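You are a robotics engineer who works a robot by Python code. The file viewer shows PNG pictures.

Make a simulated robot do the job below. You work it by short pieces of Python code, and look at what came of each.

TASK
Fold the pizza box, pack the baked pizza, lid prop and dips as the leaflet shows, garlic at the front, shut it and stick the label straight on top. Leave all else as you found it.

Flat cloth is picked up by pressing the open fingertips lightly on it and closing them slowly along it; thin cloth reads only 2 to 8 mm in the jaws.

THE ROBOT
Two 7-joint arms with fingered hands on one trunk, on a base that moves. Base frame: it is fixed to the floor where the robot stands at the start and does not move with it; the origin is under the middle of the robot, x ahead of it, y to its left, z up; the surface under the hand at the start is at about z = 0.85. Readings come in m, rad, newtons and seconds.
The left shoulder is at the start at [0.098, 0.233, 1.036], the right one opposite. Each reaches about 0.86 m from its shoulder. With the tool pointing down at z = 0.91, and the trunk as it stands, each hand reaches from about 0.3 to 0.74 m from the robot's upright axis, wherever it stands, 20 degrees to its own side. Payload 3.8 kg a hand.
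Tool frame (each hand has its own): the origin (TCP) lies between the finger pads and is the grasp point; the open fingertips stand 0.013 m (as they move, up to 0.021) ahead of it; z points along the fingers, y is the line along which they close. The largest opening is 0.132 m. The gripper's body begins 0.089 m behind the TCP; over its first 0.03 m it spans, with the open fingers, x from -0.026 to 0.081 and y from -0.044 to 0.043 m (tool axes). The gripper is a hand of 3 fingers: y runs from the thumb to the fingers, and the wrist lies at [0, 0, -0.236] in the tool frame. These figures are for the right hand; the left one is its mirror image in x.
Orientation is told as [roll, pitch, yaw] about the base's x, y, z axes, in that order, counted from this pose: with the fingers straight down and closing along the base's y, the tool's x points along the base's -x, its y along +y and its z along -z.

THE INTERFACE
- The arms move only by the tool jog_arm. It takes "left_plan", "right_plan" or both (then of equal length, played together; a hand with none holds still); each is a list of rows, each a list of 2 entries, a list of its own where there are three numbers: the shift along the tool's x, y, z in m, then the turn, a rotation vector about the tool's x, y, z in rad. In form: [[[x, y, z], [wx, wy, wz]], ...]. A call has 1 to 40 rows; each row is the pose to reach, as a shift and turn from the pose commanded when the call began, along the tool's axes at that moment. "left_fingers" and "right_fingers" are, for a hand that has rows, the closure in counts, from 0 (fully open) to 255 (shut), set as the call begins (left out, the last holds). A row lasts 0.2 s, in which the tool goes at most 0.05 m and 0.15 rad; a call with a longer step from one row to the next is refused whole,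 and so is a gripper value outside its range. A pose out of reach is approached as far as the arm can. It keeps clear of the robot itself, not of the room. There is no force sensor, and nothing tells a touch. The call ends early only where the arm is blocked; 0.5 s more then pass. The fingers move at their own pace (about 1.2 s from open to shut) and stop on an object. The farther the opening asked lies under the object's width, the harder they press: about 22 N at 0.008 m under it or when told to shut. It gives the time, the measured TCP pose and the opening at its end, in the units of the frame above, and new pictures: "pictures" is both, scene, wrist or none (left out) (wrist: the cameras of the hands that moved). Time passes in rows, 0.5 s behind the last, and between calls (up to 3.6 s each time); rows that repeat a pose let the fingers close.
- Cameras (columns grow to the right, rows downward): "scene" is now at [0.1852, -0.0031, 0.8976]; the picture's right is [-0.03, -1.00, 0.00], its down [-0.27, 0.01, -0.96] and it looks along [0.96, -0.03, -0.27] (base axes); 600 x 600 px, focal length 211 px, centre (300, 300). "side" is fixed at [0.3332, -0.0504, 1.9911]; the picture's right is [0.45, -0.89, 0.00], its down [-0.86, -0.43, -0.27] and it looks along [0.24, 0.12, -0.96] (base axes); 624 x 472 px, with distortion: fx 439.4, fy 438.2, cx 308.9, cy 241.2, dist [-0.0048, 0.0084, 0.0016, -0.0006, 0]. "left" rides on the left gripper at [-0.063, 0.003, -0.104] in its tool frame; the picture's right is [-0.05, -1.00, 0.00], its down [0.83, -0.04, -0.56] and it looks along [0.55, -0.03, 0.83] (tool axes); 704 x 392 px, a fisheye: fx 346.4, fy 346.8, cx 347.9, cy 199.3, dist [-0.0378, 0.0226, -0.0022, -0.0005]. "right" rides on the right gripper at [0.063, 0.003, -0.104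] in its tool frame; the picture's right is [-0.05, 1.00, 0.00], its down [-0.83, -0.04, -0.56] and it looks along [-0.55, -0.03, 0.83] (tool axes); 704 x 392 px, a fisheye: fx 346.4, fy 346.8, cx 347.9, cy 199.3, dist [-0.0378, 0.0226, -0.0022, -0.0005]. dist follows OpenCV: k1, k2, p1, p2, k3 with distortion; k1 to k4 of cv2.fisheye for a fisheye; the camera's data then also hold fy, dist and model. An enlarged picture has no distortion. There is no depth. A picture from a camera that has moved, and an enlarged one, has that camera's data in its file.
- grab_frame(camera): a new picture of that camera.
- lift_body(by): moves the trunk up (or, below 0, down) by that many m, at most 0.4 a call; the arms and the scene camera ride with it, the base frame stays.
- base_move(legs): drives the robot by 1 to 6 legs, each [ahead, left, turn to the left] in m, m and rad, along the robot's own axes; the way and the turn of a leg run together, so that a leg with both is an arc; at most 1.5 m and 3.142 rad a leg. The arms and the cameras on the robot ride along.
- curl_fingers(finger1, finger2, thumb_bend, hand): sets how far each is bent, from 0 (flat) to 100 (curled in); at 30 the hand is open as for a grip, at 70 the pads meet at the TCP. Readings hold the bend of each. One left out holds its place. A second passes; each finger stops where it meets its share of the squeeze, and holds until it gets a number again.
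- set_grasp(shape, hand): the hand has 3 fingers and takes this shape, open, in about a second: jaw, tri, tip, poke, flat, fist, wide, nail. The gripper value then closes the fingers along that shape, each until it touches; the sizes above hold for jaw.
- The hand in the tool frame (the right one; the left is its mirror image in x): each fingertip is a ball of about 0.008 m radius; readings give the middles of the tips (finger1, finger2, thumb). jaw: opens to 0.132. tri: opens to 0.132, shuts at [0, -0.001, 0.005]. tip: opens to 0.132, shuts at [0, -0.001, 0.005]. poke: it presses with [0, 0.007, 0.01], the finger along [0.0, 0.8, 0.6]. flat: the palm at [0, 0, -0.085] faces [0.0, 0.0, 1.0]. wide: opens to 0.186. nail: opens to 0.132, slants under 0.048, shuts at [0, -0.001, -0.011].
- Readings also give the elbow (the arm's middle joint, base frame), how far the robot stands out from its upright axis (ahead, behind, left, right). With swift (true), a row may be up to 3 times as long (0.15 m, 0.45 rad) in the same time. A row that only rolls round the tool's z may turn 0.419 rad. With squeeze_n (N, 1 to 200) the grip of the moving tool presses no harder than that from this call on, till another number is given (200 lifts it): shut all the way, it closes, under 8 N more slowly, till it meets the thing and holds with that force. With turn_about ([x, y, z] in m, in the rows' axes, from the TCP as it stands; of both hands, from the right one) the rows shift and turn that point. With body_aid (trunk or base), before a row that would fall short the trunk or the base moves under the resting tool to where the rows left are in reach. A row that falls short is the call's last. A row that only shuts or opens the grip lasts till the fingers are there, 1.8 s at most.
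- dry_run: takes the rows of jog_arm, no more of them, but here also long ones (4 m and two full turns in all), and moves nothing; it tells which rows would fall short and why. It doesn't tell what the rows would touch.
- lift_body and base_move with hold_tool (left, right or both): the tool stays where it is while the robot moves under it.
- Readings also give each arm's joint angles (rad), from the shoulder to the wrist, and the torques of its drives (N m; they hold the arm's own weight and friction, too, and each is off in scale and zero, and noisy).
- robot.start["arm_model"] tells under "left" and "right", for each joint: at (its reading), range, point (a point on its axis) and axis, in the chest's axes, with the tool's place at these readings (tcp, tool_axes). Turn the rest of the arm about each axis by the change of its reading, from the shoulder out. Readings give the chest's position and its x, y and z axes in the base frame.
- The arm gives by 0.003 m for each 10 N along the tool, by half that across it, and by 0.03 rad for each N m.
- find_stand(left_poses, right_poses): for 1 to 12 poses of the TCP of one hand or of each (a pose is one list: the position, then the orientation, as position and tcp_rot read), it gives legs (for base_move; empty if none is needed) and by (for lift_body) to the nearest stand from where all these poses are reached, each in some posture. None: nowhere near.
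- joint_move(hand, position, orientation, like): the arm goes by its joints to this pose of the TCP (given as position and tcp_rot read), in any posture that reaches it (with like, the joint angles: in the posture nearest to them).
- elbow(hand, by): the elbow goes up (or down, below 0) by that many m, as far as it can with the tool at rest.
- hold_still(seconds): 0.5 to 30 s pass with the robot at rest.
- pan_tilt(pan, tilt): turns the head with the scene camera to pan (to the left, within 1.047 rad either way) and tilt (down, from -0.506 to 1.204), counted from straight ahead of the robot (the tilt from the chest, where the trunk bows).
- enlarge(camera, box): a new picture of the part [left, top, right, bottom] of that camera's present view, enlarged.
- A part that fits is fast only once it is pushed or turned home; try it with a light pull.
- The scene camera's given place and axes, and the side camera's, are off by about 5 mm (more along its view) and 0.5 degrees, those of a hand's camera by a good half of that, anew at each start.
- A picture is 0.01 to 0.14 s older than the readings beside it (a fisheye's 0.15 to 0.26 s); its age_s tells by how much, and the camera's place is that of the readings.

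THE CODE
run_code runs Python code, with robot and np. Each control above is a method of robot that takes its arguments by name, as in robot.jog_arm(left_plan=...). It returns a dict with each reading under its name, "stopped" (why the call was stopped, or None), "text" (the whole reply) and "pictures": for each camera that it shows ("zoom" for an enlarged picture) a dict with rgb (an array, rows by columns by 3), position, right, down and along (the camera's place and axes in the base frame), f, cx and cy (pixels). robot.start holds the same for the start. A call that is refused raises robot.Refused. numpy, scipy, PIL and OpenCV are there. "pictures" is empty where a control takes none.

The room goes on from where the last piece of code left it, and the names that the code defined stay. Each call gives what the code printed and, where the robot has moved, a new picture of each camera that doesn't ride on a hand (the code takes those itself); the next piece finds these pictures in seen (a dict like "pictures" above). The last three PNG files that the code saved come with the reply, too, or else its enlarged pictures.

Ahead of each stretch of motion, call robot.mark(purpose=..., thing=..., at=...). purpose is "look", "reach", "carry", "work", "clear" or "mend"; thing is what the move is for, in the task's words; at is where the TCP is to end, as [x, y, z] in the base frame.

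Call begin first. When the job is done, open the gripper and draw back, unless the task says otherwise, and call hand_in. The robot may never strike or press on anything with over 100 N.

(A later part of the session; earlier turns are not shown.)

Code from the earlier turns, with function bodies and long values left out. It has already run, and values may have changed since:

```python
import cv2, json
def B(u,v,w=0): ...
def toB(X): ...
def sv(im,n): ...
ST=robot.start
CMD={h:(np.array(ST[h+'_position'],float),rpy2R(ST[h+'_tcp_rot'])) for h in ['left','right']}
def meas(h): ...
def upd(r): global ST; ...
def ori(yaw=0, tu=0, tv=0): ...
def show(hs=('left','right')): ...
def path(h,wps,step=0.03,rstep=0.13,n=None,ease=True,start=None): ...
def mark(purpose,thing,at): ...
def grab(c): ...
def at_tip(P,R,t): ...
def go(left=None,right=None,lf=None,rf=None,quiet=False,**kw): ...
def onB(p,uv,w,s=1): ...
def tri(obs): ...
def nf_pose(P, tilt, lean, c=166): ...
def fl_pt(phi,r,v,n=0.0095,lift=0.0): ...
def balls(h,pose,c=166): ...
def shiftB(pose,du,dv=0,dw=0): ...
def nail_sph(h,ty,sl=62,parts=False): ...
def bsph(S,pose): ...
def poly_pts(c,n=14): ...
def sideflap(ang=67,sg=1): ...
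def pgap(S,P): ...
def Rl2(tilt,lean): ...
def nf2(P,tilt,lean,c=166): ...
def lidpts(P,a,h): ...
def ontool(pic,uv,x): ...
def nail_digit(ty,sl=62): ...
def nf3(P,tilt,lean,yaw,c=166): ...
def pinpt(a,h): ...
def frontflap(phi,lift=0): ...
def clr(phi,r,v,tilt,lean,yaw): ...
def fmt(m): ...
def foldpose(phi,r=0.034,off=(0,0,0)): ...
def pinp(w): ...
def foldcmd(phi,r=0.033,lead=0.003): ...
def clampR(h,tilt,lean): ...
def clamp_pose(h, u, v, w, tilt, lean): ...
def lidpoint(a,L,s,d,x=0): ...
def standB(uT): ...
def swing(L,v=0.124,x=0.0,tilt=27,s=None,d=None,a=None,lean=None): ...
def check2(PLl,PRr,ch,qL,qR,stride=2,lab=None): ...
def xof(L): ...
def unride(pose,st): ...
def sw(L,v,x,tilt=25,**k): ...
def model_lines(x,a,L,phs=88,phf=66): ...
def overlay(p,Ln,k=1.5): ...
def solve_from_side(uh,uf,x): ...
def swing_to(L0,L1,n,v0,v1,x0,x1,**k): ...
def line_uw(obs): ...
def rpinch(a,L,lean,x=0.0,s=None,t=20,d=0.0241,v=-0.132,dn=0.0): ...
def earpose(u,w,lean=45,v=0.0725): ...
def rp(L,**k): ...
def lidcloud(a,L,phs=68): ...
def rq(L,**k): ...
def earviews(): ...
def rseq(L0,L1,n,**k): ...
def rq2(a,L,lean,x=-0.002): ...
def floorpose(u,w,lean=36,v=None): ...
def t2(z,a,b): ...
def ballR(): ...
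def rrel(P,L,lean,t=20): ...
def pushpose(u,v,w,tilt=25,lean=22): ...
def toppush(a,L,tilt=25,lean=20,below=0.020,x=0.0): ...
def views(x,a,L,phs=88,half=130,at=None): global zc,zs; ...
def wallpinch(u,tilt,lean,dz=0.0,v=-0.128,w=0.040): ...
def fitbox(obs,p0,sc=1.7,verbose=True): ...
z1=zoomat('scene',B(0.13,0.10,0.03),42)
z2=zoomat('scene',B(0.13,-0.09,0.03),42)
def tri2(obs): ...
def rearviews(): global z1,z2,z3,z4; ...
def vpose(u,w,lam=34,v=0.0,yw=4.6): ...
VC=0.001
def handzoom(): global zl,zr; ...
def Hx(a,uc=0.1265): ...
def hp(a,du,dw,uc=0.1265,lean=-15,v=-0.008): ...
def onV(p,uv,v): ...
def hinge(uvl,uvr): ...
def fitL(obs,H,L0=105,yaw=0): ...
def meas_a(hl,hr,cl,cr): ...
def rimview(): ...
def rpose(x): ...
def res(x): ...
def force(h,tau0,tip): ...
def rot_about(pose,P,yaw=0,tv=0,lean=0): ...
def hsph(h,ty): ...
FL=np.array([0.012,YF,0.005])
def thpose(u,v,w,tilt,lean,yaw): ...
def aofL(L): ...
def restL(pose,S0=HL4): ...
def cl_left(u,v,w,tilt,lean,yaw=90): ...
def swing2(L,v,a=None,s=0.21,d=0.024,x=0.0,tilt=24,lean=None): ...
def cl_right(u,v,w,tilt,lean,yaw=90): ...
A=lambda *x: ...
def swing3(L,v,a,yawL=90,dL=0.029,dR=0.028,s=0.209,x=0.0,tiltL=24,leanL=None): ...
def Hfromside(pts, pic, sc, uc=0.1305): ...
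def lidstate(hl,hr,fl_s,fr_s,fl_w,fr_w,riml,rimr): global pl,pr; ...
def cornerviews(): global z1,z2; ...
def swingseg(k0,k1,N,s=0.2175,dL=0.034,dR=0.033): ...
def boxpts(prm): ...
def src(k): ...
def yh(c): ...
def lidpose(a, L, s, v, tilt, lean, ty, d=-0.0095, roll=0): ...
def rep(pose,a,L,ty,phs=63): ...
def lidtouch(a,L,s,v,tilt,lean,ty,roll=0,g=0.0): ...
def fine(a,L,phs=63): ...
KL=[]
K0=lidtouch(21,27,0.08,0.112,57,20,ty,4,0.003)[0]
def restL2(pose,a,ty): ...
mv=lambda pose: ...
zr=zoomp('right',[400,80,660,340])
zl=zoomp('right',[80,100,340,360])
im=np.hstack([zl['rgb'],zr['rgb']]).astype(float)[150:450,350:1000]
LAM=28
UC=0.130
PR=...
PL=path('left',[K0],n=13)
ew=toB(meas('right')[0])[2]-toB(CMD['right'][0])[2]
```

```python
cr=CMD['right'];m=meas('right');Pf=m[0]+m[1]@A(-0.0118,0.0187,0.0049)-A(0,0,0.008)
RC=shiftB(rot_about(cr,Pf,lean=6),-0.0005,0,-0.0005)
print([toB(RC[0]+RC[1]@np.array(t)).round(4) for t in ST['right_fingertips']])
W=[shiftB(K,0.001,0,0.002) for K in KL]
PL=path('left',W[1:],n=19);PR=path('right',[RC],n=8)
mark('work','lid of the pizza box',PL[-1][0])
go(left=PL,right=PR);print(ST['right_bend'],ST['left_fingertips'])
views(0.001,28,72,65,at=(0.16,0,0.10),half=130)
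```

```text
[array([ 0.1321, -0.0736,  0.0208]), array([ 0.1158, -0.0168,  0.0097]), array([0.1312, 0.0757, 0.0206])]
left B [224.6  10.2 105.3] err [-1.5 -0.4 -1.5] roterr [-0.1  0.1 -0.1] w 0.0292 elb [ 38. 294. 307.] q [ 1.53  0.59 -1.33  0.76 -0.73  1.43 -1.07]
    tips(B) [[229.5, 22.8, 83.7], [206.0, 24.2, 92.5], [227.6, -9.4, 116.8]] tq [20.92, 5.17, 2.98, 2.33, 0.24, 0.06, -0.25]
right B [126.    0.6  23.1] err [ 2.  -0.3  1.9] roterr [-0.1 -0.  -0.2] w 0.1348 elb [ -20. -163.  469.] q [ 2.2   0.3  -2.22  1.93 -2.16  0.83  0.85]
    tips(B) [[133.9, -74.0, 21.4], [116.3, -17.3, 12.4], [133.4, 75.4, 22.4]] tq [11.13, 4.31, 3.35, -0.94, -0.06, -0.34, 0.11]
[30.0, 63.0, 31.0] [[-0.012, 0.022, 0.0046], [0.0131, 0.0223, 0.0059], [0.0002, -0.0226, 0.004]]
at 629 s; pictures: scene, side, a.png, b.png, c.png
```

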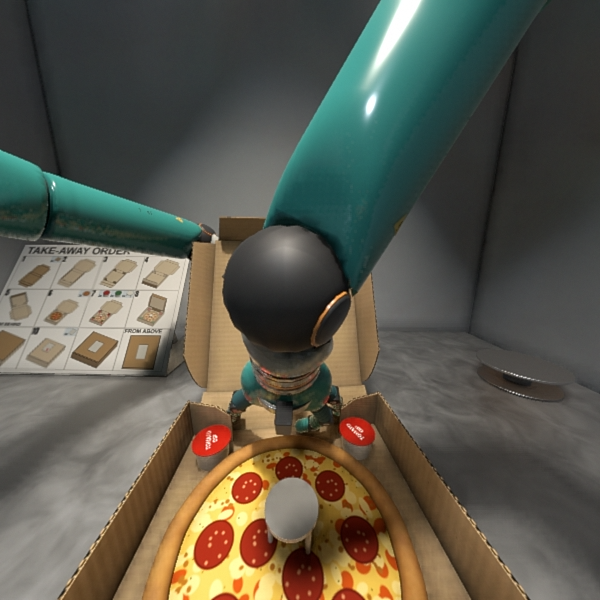

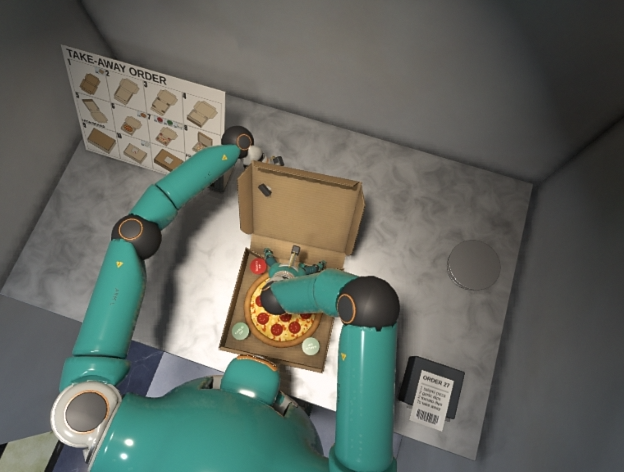

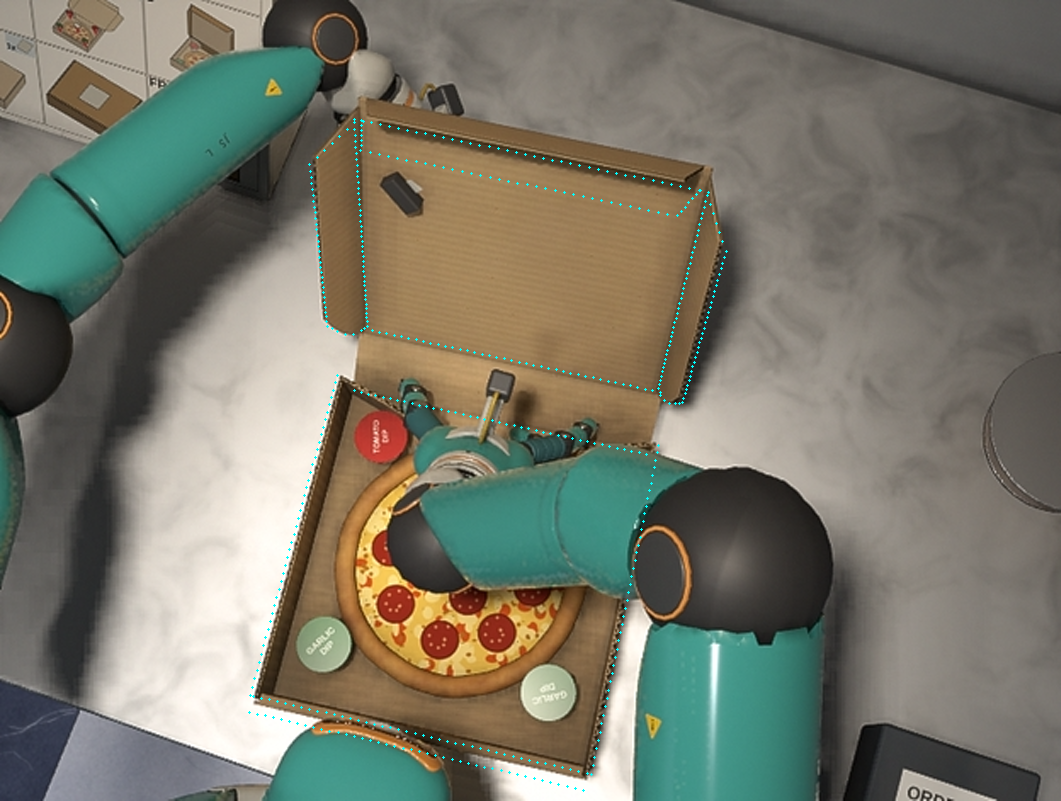

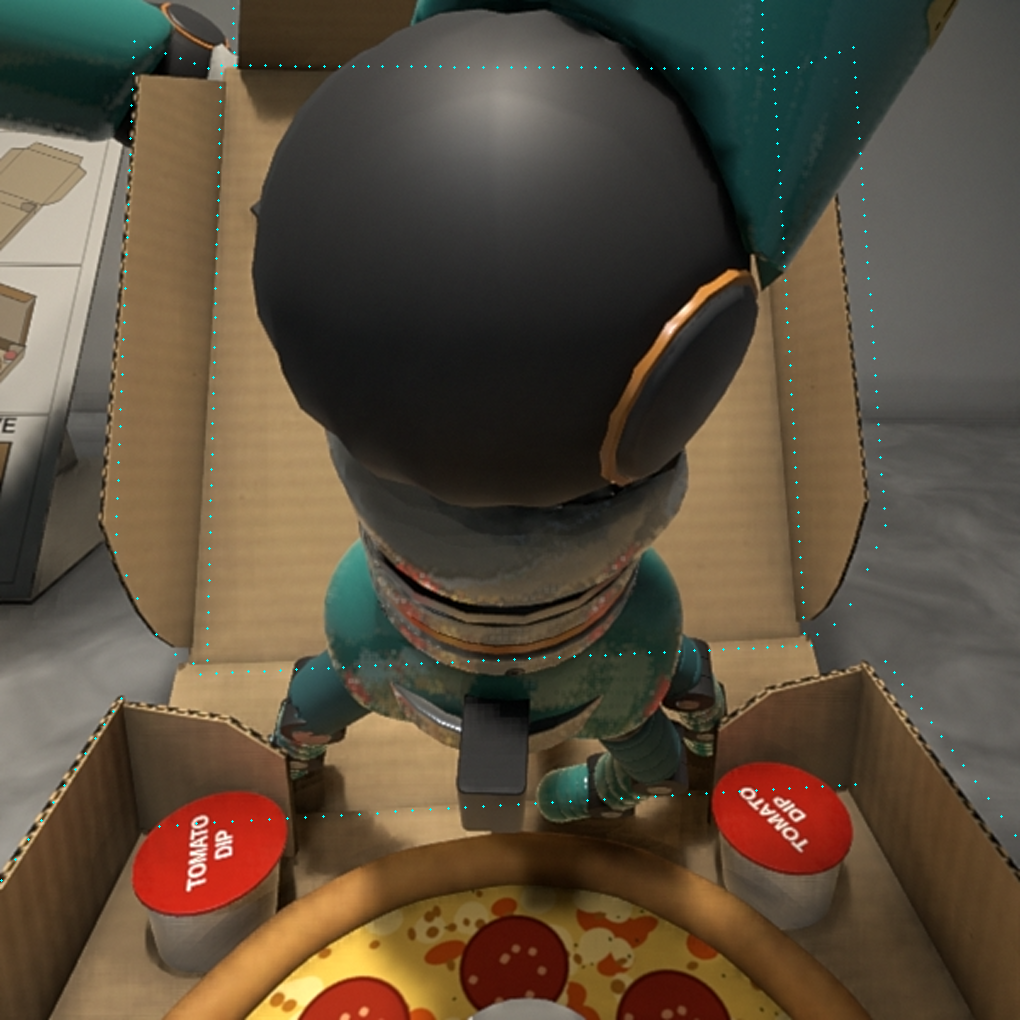

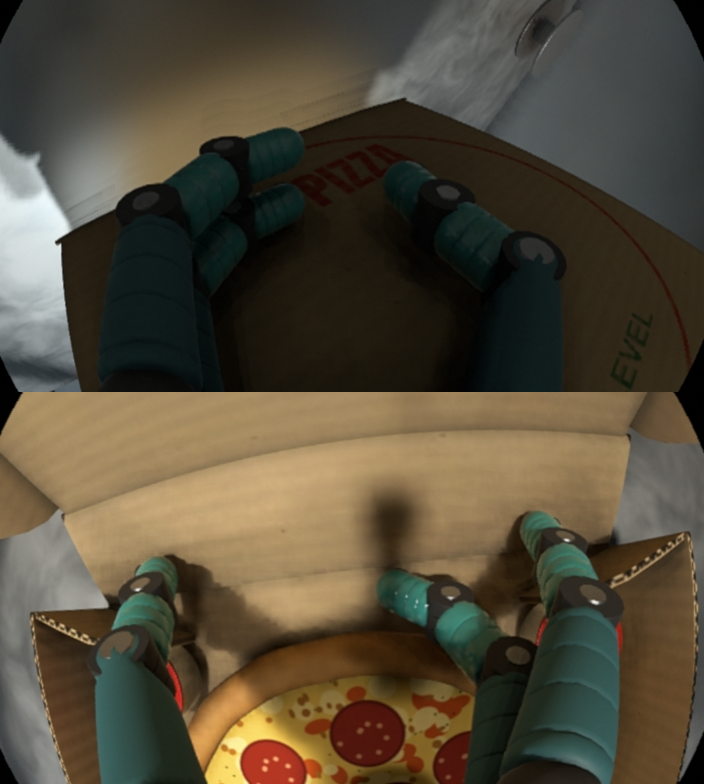

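```python
PL=path('left',[pushpose(0.210,0.020,0.066,44,-20),pushpose(0.202,0.012,0.038,44,-20),pushpose(0.194,0.008,0.0195,44,-19)],n=11)
mark('reach','back wall of the pizza box',PL[-1][0])
go(left=PL,lf=112);show(('right',))
rearviews();handzoom();sv(np.vstack([overlay(grab('left'),model_lines(0.001,24,76,65),1.5),overlay(grab('right'),model_lines(0.001,24,76,65),1.5)]),'b.png')
```

```text
left B [206.9 -23.6  51.3] err [-0.1  0.2 -0.1] roterr [ 0.2 -0.  -0.2] w 0.0738 elb [ 35. 287. 278.] q [ 1.47  0.55 -1.35  0.84 -0.76  1.28 -1.27]
    tips(B) [[216.4, 2.1, 13.3], [193.7, 7.7, 19.0], [205.4, -59.6, 80.7]] tq [20.05, 5.04, 3.2, 2.61, 0.27, 0.13, -0.26]
right B [125.6   1.5  22.1] err [1.6 0.6 0.9] roterr [-0.  0. -0.] w 0.1347 elb [ -21. -167.  470.] q [ 2.2   0.3  -2.22  1.93 -2.17  0.83  0.86]
    tips(B) [[133.6, -73.1, 20.3], [115.9, -19.9, 12.1], [132.8, 76.3, 21.5]] tq [11.32, 5.35, 2.86, -0.79, 0.01, 0.16, 0.07]
at 631 s; pictures: scene, side, a.png, c.png, b.png
```

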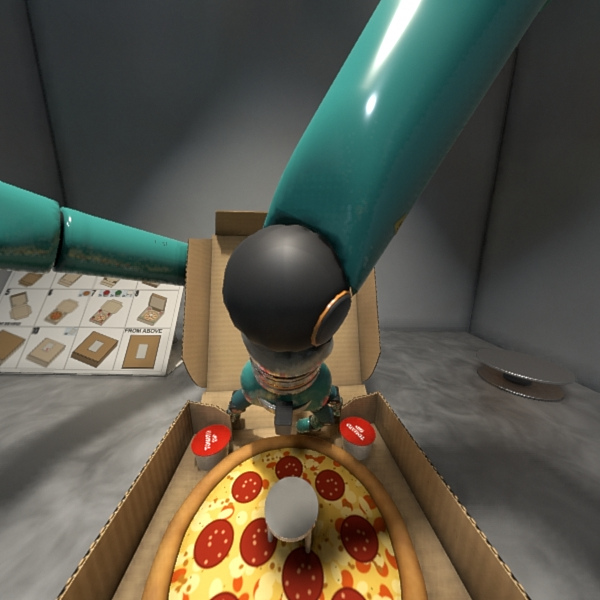

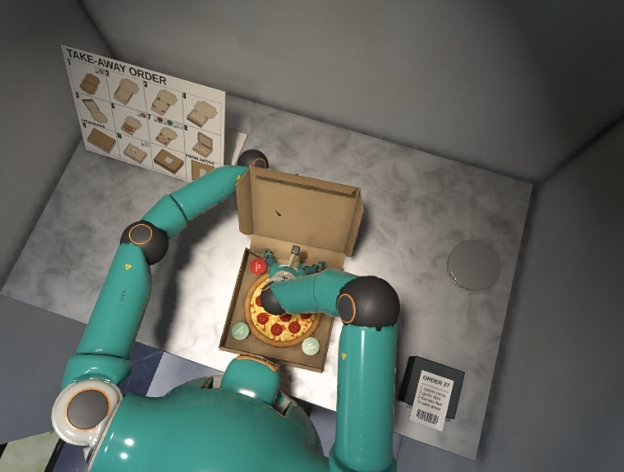

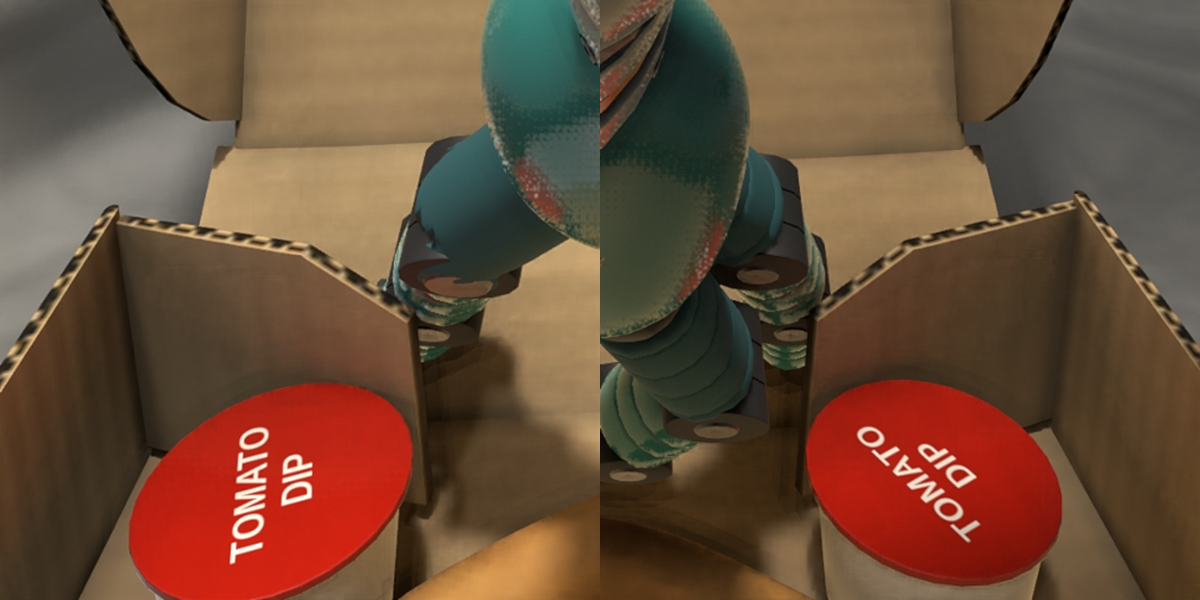

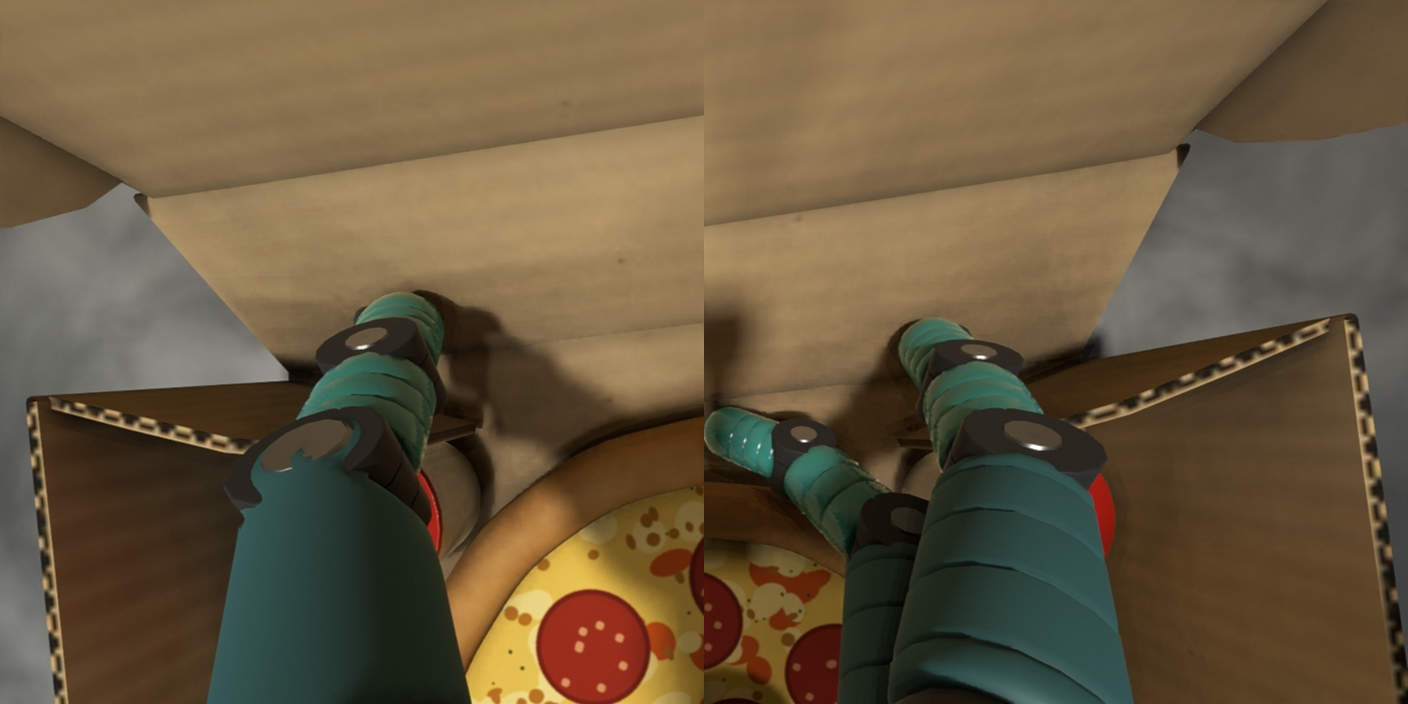

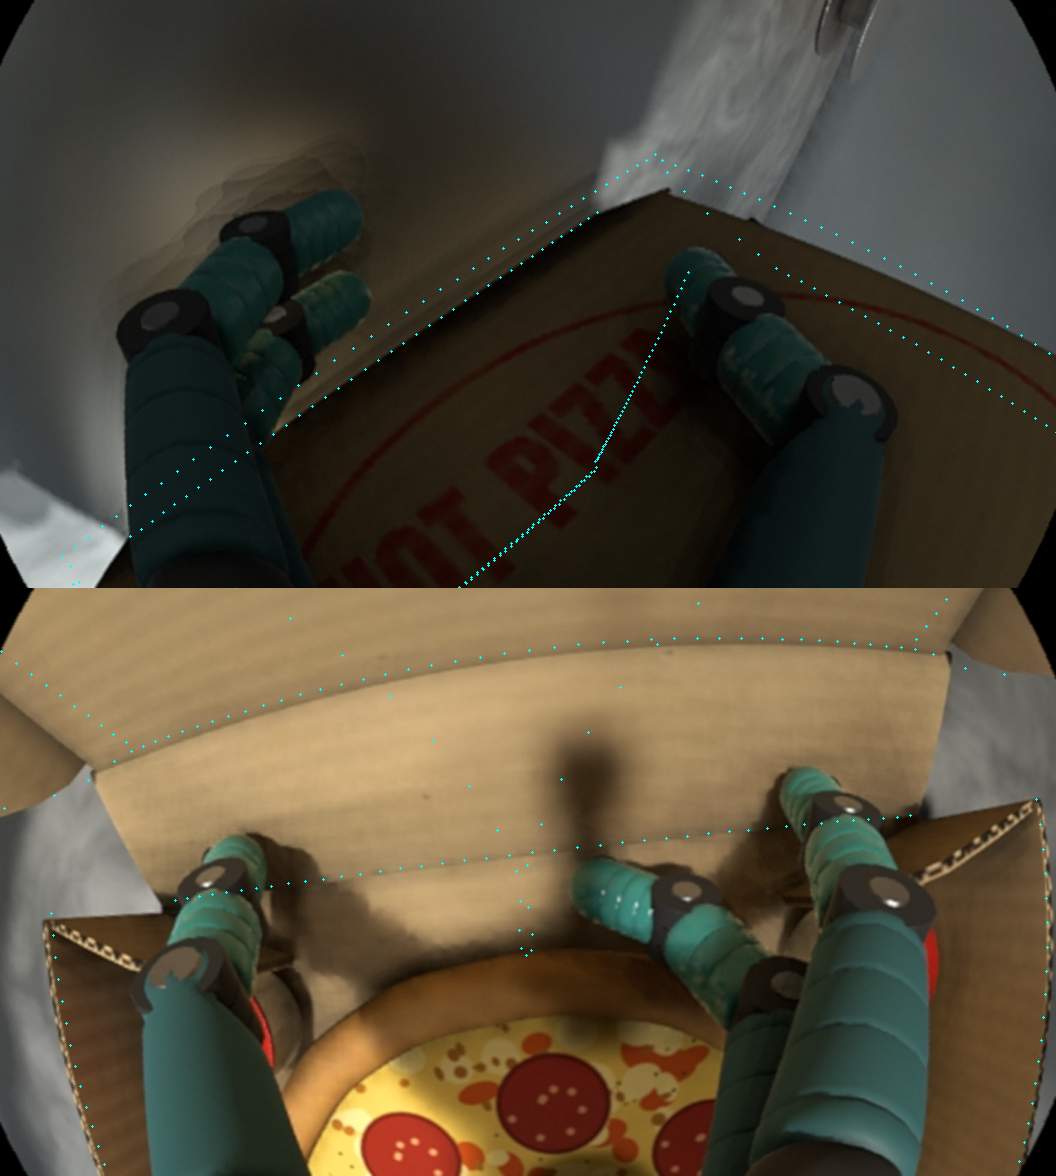

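```python
tl0=list(ST['left_joint torques'])
W=[hp(30,0.008,-0.0055,UC,-18,0.008),hp(41,0.0065,-0.005,UC,-17,0.008),hp(55,0.0045,-0.0052,UC,-15,0.008)]
PL=path('left',W,n=12);PR=path('right',[shiftB(CMD['right'],0,0,-0.0015)],n=3)
mark('work','back wall of the pizza box',PL[-1][0])
go(left=PL,right=PR);print(ST['right_bend'],ST['right_fingertips'],force('left',tl0,FL)[0])
rearviews();handzoom()
```

```text
left B [178.3 -22.1  72.8] err [-0.   1.1 -0.7] roterr [ 0.   0.2 -0.2] w 0.0749 elb [ 30. 338. 297.] q [ 1.47  0.72 -1.37  1.21 -0.81  1.08 -1.1 ]
    tips(B) [[188.5, 3.9, 35.3], [165.6, 9.6, 40.0], [176.9, -58.4, 102.9]] tq [18.47, 4.84, 4.4, 3.67, 0.5, 0.14, -0.07]
right B [124.3   0.6  25.1] err [ 0.2 -0.3  5.4] roterr [-0.2 -0.  -0.2] w 0.1351 elb [ -19. -162.  472.] q [ 2.2   0.3  -2.22  1.94 -2.17  0.83  0.86]
    tips(B) [[132.0, -73.9, 24.0], [114.9, -16.8, 13.5], [132.0, 76.9, 25.1]] tq [10.25, 4.01, 3.07, -0.98, -0.18, -0.85, 0.12]
[30.0, 64.0, 31.0] [[0.0118, 0.0738, 0.0056], [-0.0128, 0.0185, 0.0044], [0.0002, -0.0765, 0.004]] [-1.2 -1.   0.5]
at 634 s; pictures: scene, side, a.png, b.png, c.png
```

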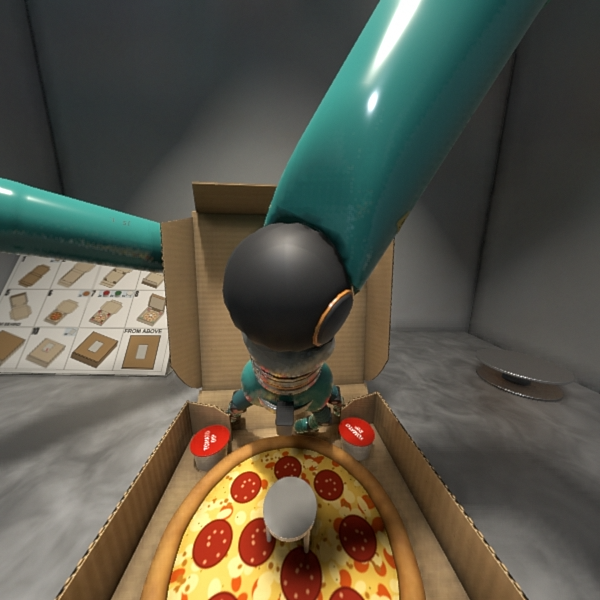

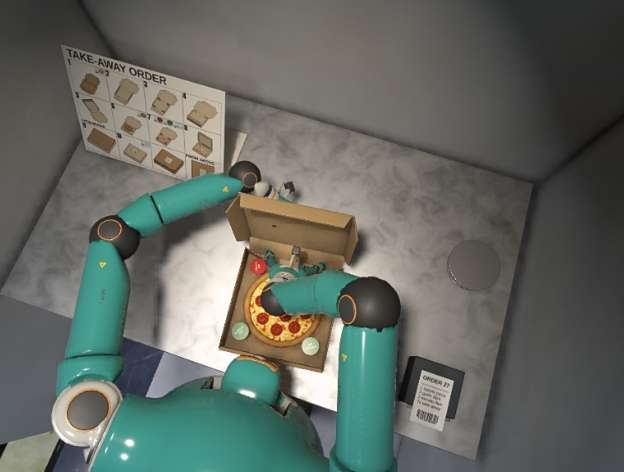

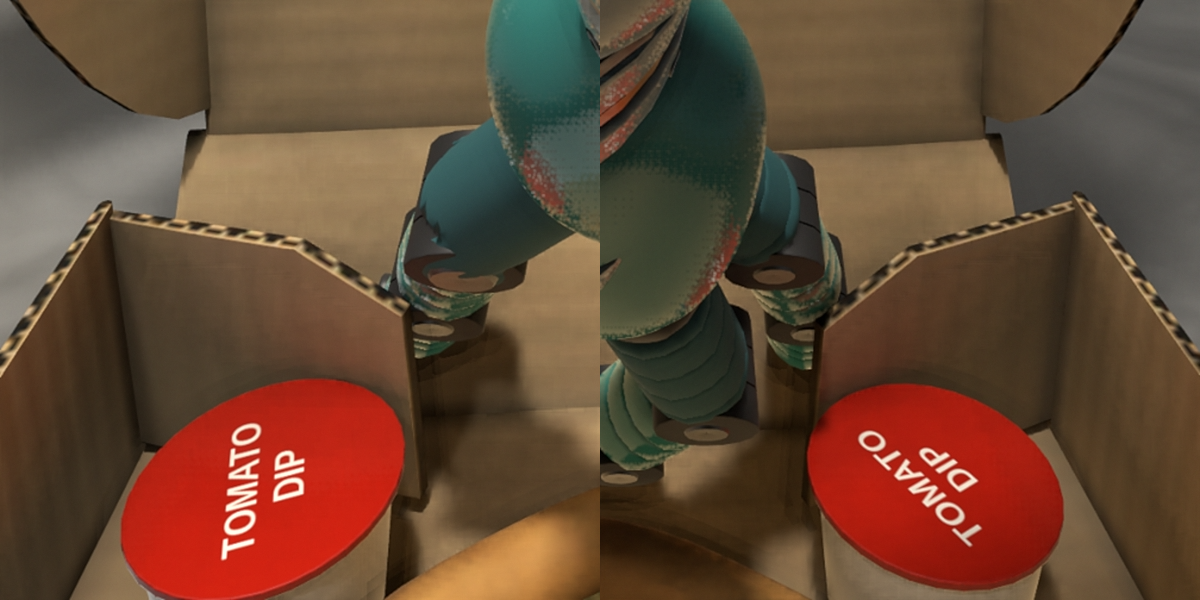

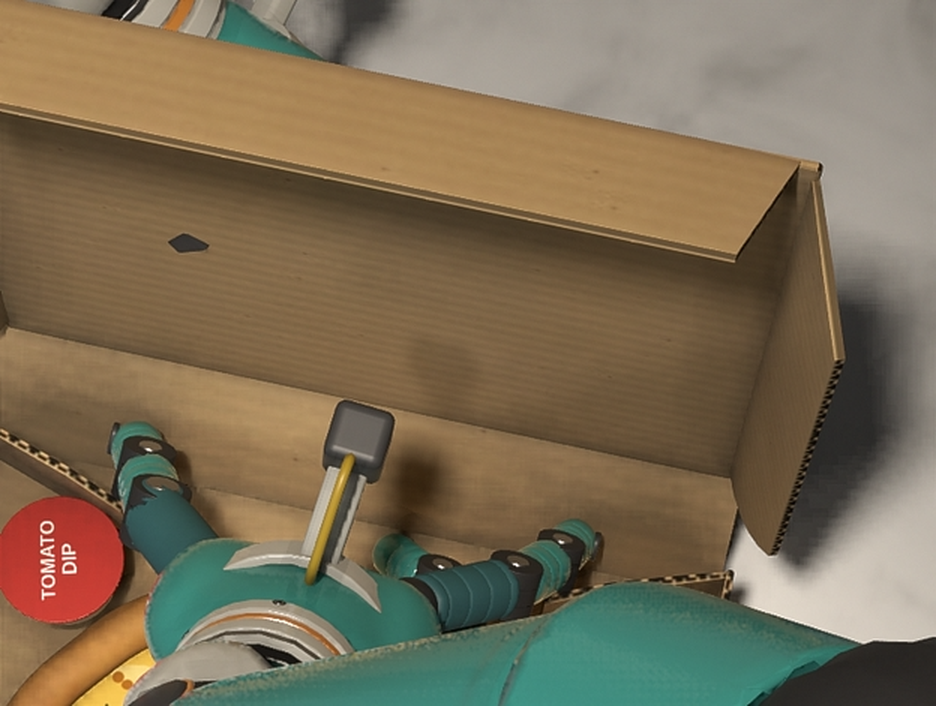

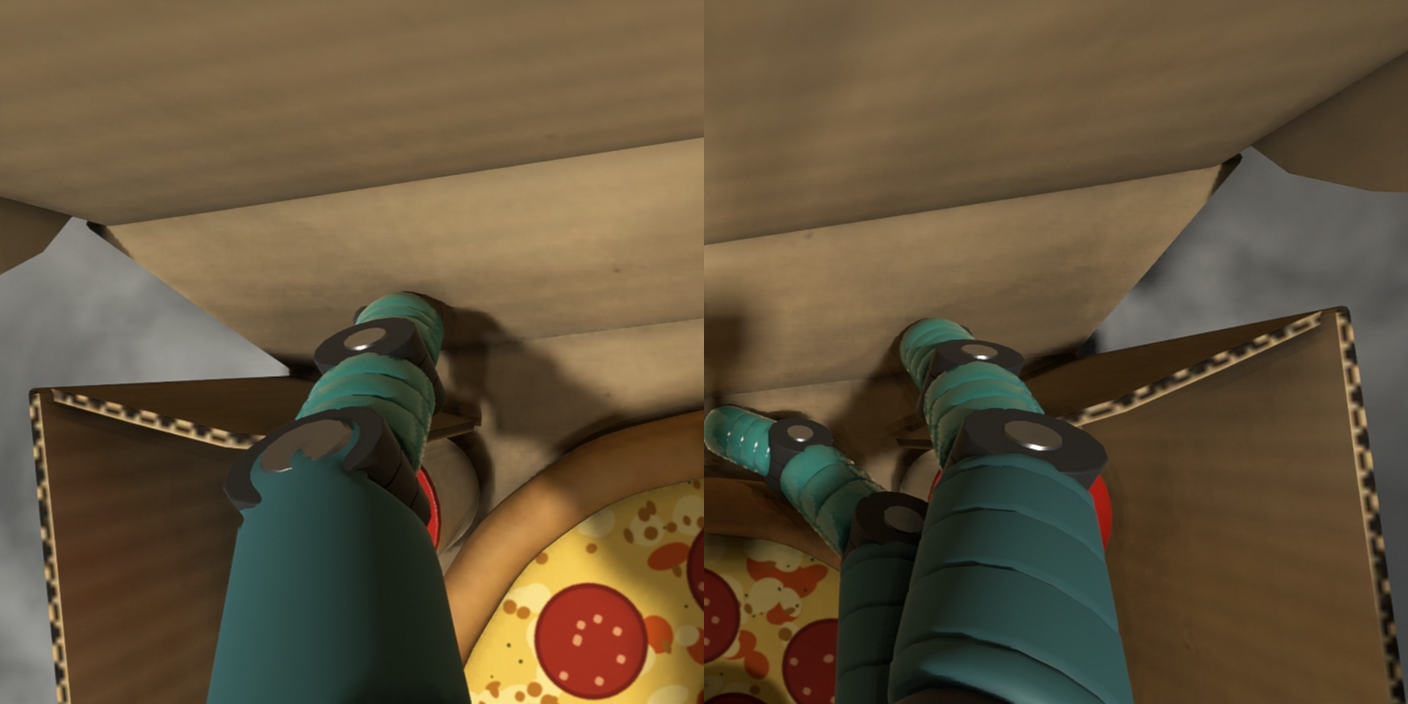

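```python
meas_a((88,223),(537,156),(290,377),(376,358))
print('crease',onB(zl,(600,330),0.003).round(4),onB(zr,(60,390),0.003).round(4))
print('scene',onB(z1,(520,410),0.003).round(4),onB(z1,(108,205),0.054).round(4),onB(z2,(476,195),0.054).round(4))
print(tri([(z1,A(187,131)),(zl,A(88,223))]),tri([(z2,A(400,135)),(zr,A(537,156))]))
```

```text
H [0.159 0.123 0.051] [ 0.1618 -0.127   0.0498] C [0.1255 0.1294 0.003 ] [ 0.1273 -0.132   0.003 ] a 56.5 len 0.0580
crease [0.1286 0.0335 0.003 ] [ 0.1289 -0.0332  0.003 ]
scene [0.1303 0.0606 0.003 ] [0.1279 0.1318 0.054 ] [ 0.1281 -0.1225  0.054 ]
(array([0.1616, 0.1312, 0.0456]), array([0.0003, 0.0003])) (array([ 0.1593, -0.1213,  0.0503]), array([0.0033, 0.0033]))
at 634 s; pictures: none, as the robot has not moved
```

```python
go(right=[CMD['right']],rf=205);print(ST['right_bend'],ST['right_fingertips']);show(('left',))
ty=yh(205);THr=A(0,-ty,0.004)
earR=poly_pts([(0.127,-0.126,0.004),(0.131,-0.07,0.004),(0.131,-0.07,0.046),(0.127,-0.126,0.054)],10);earL=earR*[1,-1,1]
crust=np.array([[0.001+r*np.cos(t),r*np.sin(t),w] for t in np.linspace(-1,1,60) for r,w in ((0.092,0.012),(0.088,0.02),(0.08,0.022))])
for yw,ln,tv in ((167,31,-19.5),(163,31,-19.5),(160,30,-22),(167,31,19.5)):
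    P=at_tip(B(0.1205,0.012,0.011),ori(yw,ln,tv),THr);S=bsph(hsph('right',ty),P);lc=lidcloud(90,103)
    print(yw,ln,tv,[toB(P[0]+P[1]@np.array(t)).round(4) for t in ([0.012,ty,0.005],[-0.012,ty,0.005],[0.063,0,-0.104])],'ears %.4f crust %.4f back %.4f lid %.4f'%(pgap(S,np.r_[earR,earL]),pgap(S,crust),pgap(S,lc['back']),pgap(S,lc['lid'])))
rearviews();handzoom()
```

```text
right B [124.1   1.2  23.6] err [0.1 0.3 3.9] roterr [-0.1 -0.1  0.1] w 0.076 elb [ -22. -164.  466.] q [ 2.2   0.3  -2.21  1.94 -2.17  0.83  0.86]
    tips(B) [[133.1, -60.4, 24.0], [114.8, -16.2, 12.0], [130.3, 58.2, 22.3]] tq [9.57, 4.18, 2.48, -1.06, -0.09, -0.2, 0.13]
[38.0, 64.0, 43.0] [[0.0125, 0.0608, 0.0047], [-0.0128, 0.0185, 0.0044], [-0.0001, -0.0572, 0.0045]]
left B [178.3 -21.8  72.5] err [-0.   1.4 -1. ] roterr [ 0.   0.2 -0.2] w 0.0749 elb [ 30. 340. 295.] q [ 1.47  0.72 -1.37  1.21 -0.81  1.08 -1.1 ]
    tips(B) [[188.5, 4.2, 35.0], [165.6, 9.9, 39.7], [176.9, -58.0, 102.6]] tq [18.49, 4.44, 4.81, 3.75, 0.69, 0.38, -0.14]
167 31 -19.5 [array([ 0.123 , -0.0289,  0.0258]), array([ 0.1029, -0.0278,  0.0127]), array([0.1135, 0.0201, 0.1373])] ears 0.0174 crust 0.0000 back -0.0051 lid -0.0183
163 31 -19.5 [array([ 0.1204, -0.0295,  0.0244]), array([ 0.1007, -0.0268,  0.0109]), array([0.1113, 0.016 , 0.1374])] ears 0.0165 crust -0.0034 back -0.0038 lid -0.0196
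160 30 -22 [array([ 0.1184, -0.0292,  0.0251]), array([ 0.0988, -0.0258,  0.0115]), array([0.1116, 0.0186, 0.1373])] ears 0.0144 crust -0.0049 back -0.0037 lid -0.0174
167 31 19.5 [array([ 0.123 , -0.0291, -0.0032]), array([ 0.1029, -0.02  , -0.0128]), array([ 0.1135, -0.0612,  0.1142])] ears 0.0194 crust -0.0100 back -0.0039 lid -0.0169
at 636 s; pictures: scene, side, a.png, b.png, c.png
```

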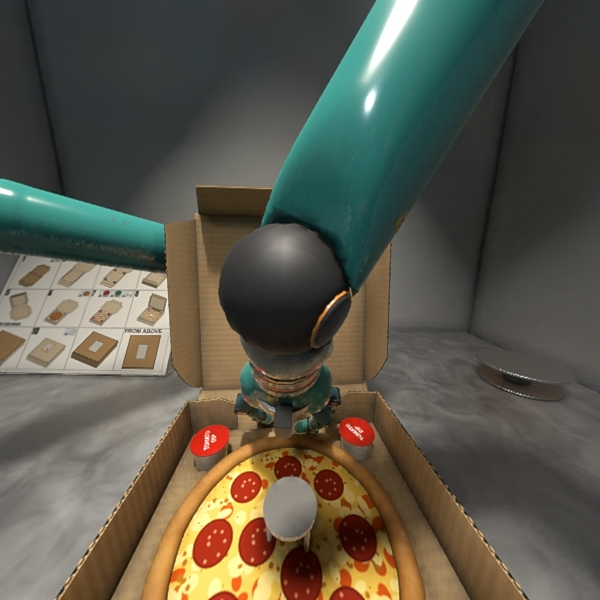

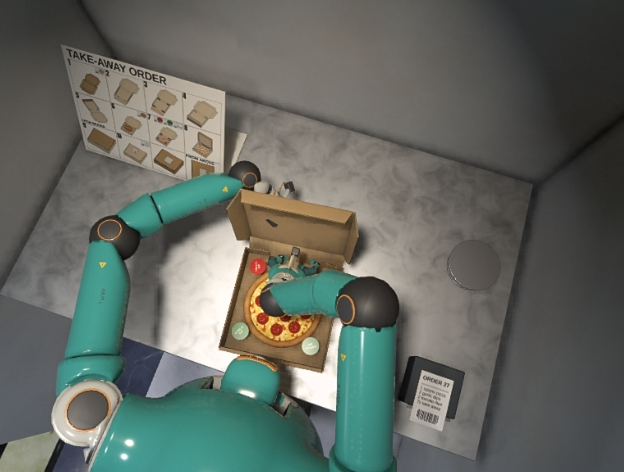

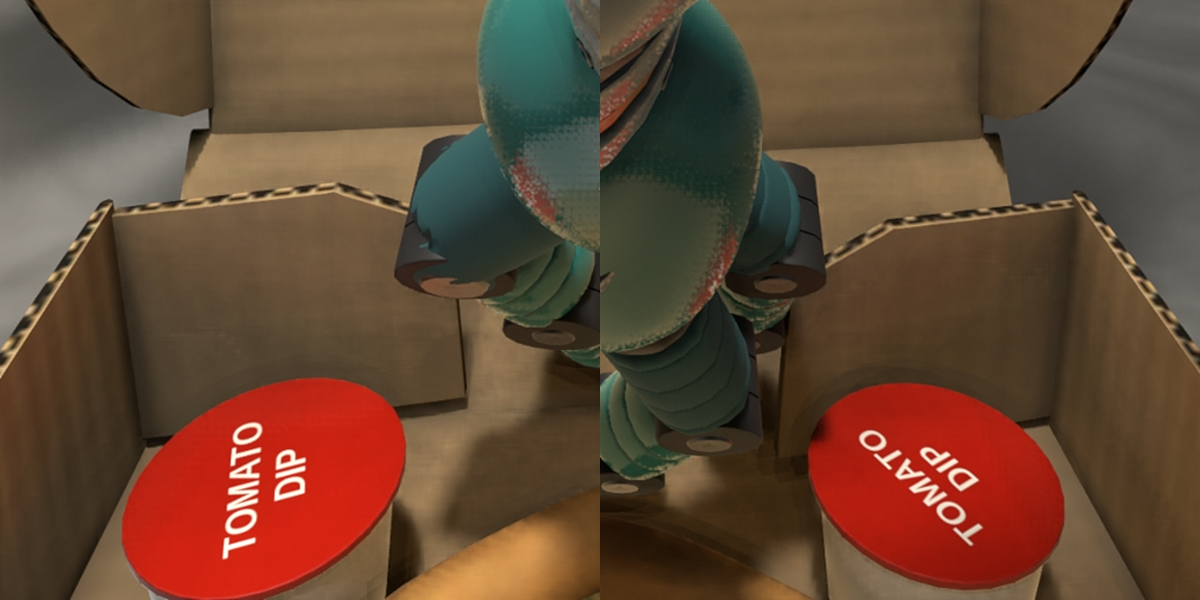

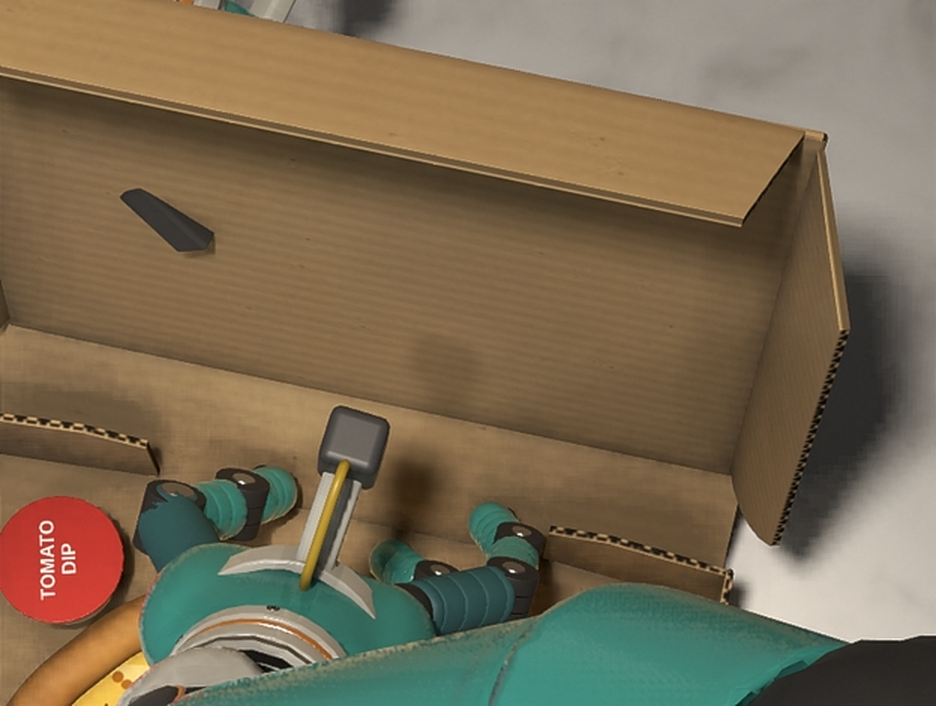

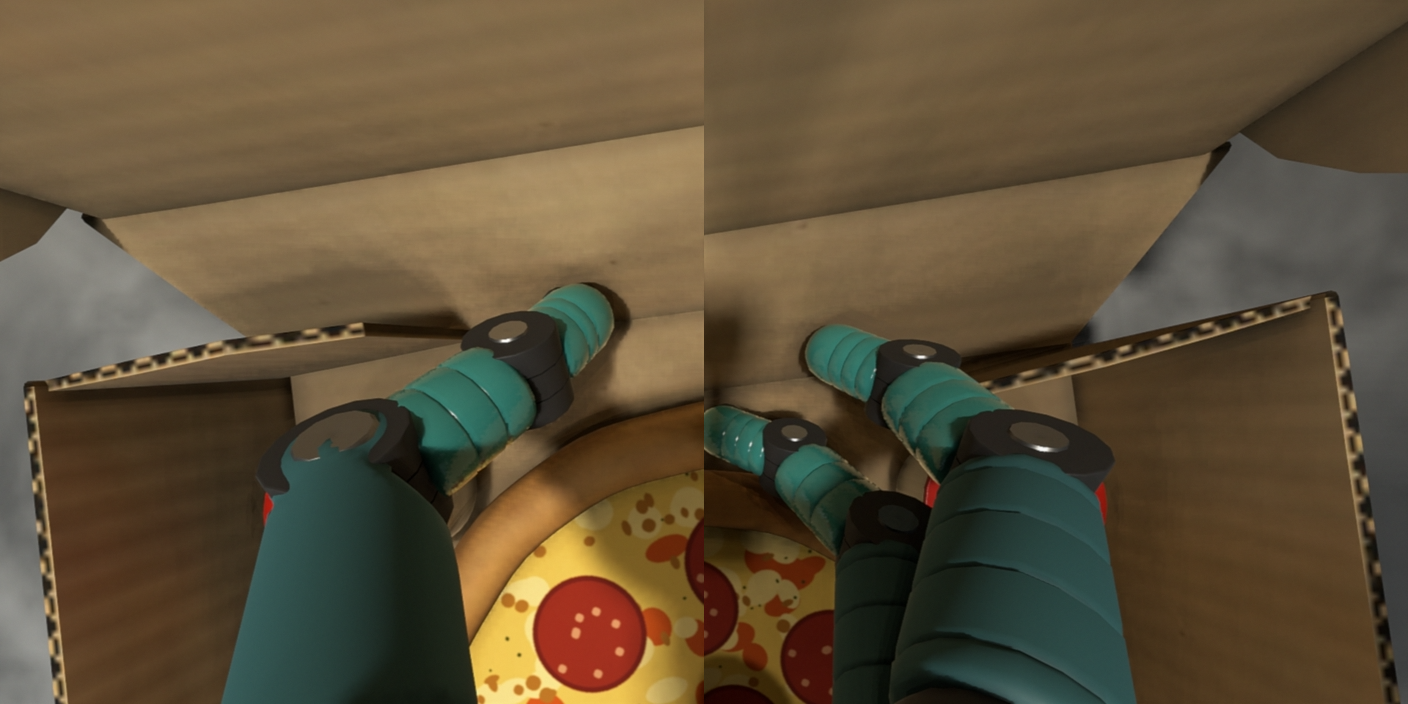

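```python
r=upd(robot.grab_frame(camera='right'));print(r['text'][:900]);print(ST['right_bend'],ST['right_fingertips'])
meas_a((82,216),(527,144),(291,376),(375,345))
print('crease',onB(zl,(680,315),0.003).round(4),onB(zr,(60,381),0.003).round(4))
handzoom()
```

```text
taken
[38.0, 64.0, 43.0] [[0.0125, 0.0608, 0.0047], [-0.0128, 0.0185, 0.0044], [-0.0001, -0.0572, 0.0045]]
H [0.1578 0.123  0.0533] [ 0.1623 -0.127   0.0484] C [0.124  0.1309 0.003 ] [ 0.1281 -0.1316  0.003 ] a 56.7 len 0.0584
crease [0.1277 0.0117 0.003 ] [ 0.1291 -0.0322  0.003 ]
at 636 s; pictures: c.png
```

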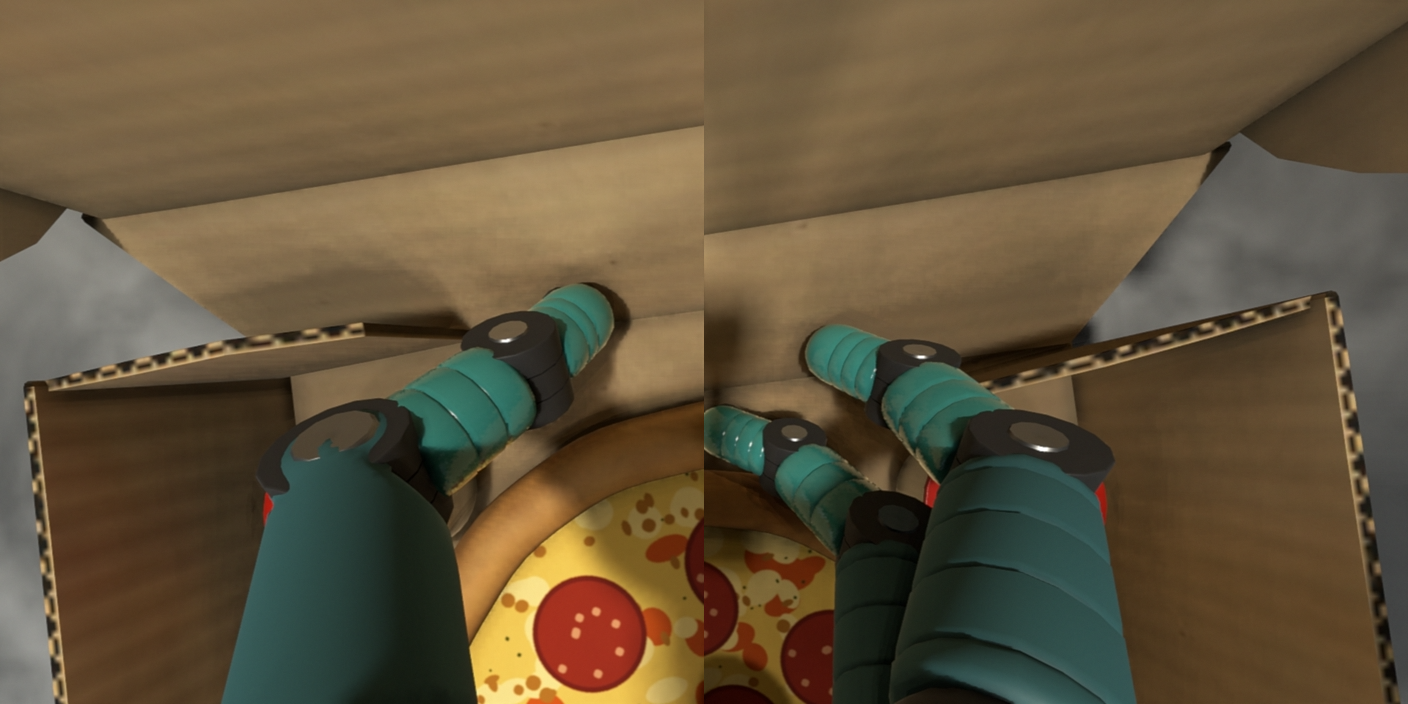

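```python
print('crust',onB(zl,(700,403),0.01).round(4),onB(zl,(560,455),0.01).round(4))
cr=CMD['right'];m=meas('right');Pf=m[0]+m[1]@A(-0.0128,0.0185,0.0044)-A(0,0,0.008)
RC=shiftB(rot_about(cr,Pf,lean=6),-0.001,0,0.0005)
PR=path('right',[RC],n=4)
go(right=PR+[RC]*2,rf=215);print(ST['right_bend'],ST['right_fingertips']);show(('left',))
rearviews();handzoom()
```

```text
crust [0.1028 0.0081 0.01  ] [0.0929 0.0483 0.01  ]
right B [121.1   1.4  24.2] err [-0.3  0.5  3.1] roterr [-0.1  0.2 -0.5] w 0.0197 elb [ -19. -151.  459.] q [ 2.18  0.26 -2.22  1.98 -2.3   0.96  1.01]
    tips(B) [[132.1, -18.3, 27.2], [113.4, -14.3, 12.3], [124.6, 20.8, 22.4]] tq [10.68, 5.44, 2.49, -1.26, -0.31, 0.08, 0.04]
[63.0, 66.0, 64.0] [[0.012, 0.0188, 0.0049], [-0.0121, 0.0168, 0.0043], [-0.0001, -0.0194, 0.0035]]
left B [178.4 -21.6  72.8] err [ 0.   1.6 -0.7] roterr [ 0.1  0.2 -0.3] w 0.0739 elb [ 30. 340. 295.] q [ 1.47  0.72 -1.37  1.21 -0.81  1.08 -1.11]
    tips(B) [[188.5, 4.4, 35.3], [165.3, 9.2, 41.2], [177.6, -58.2, 101.9]] tq [19.36, 3.85, 5.03, 3.69, 0.78, 0.15, -0.05]
at 638 s; pictures: scene, side, a.png, b.png, c.png
```

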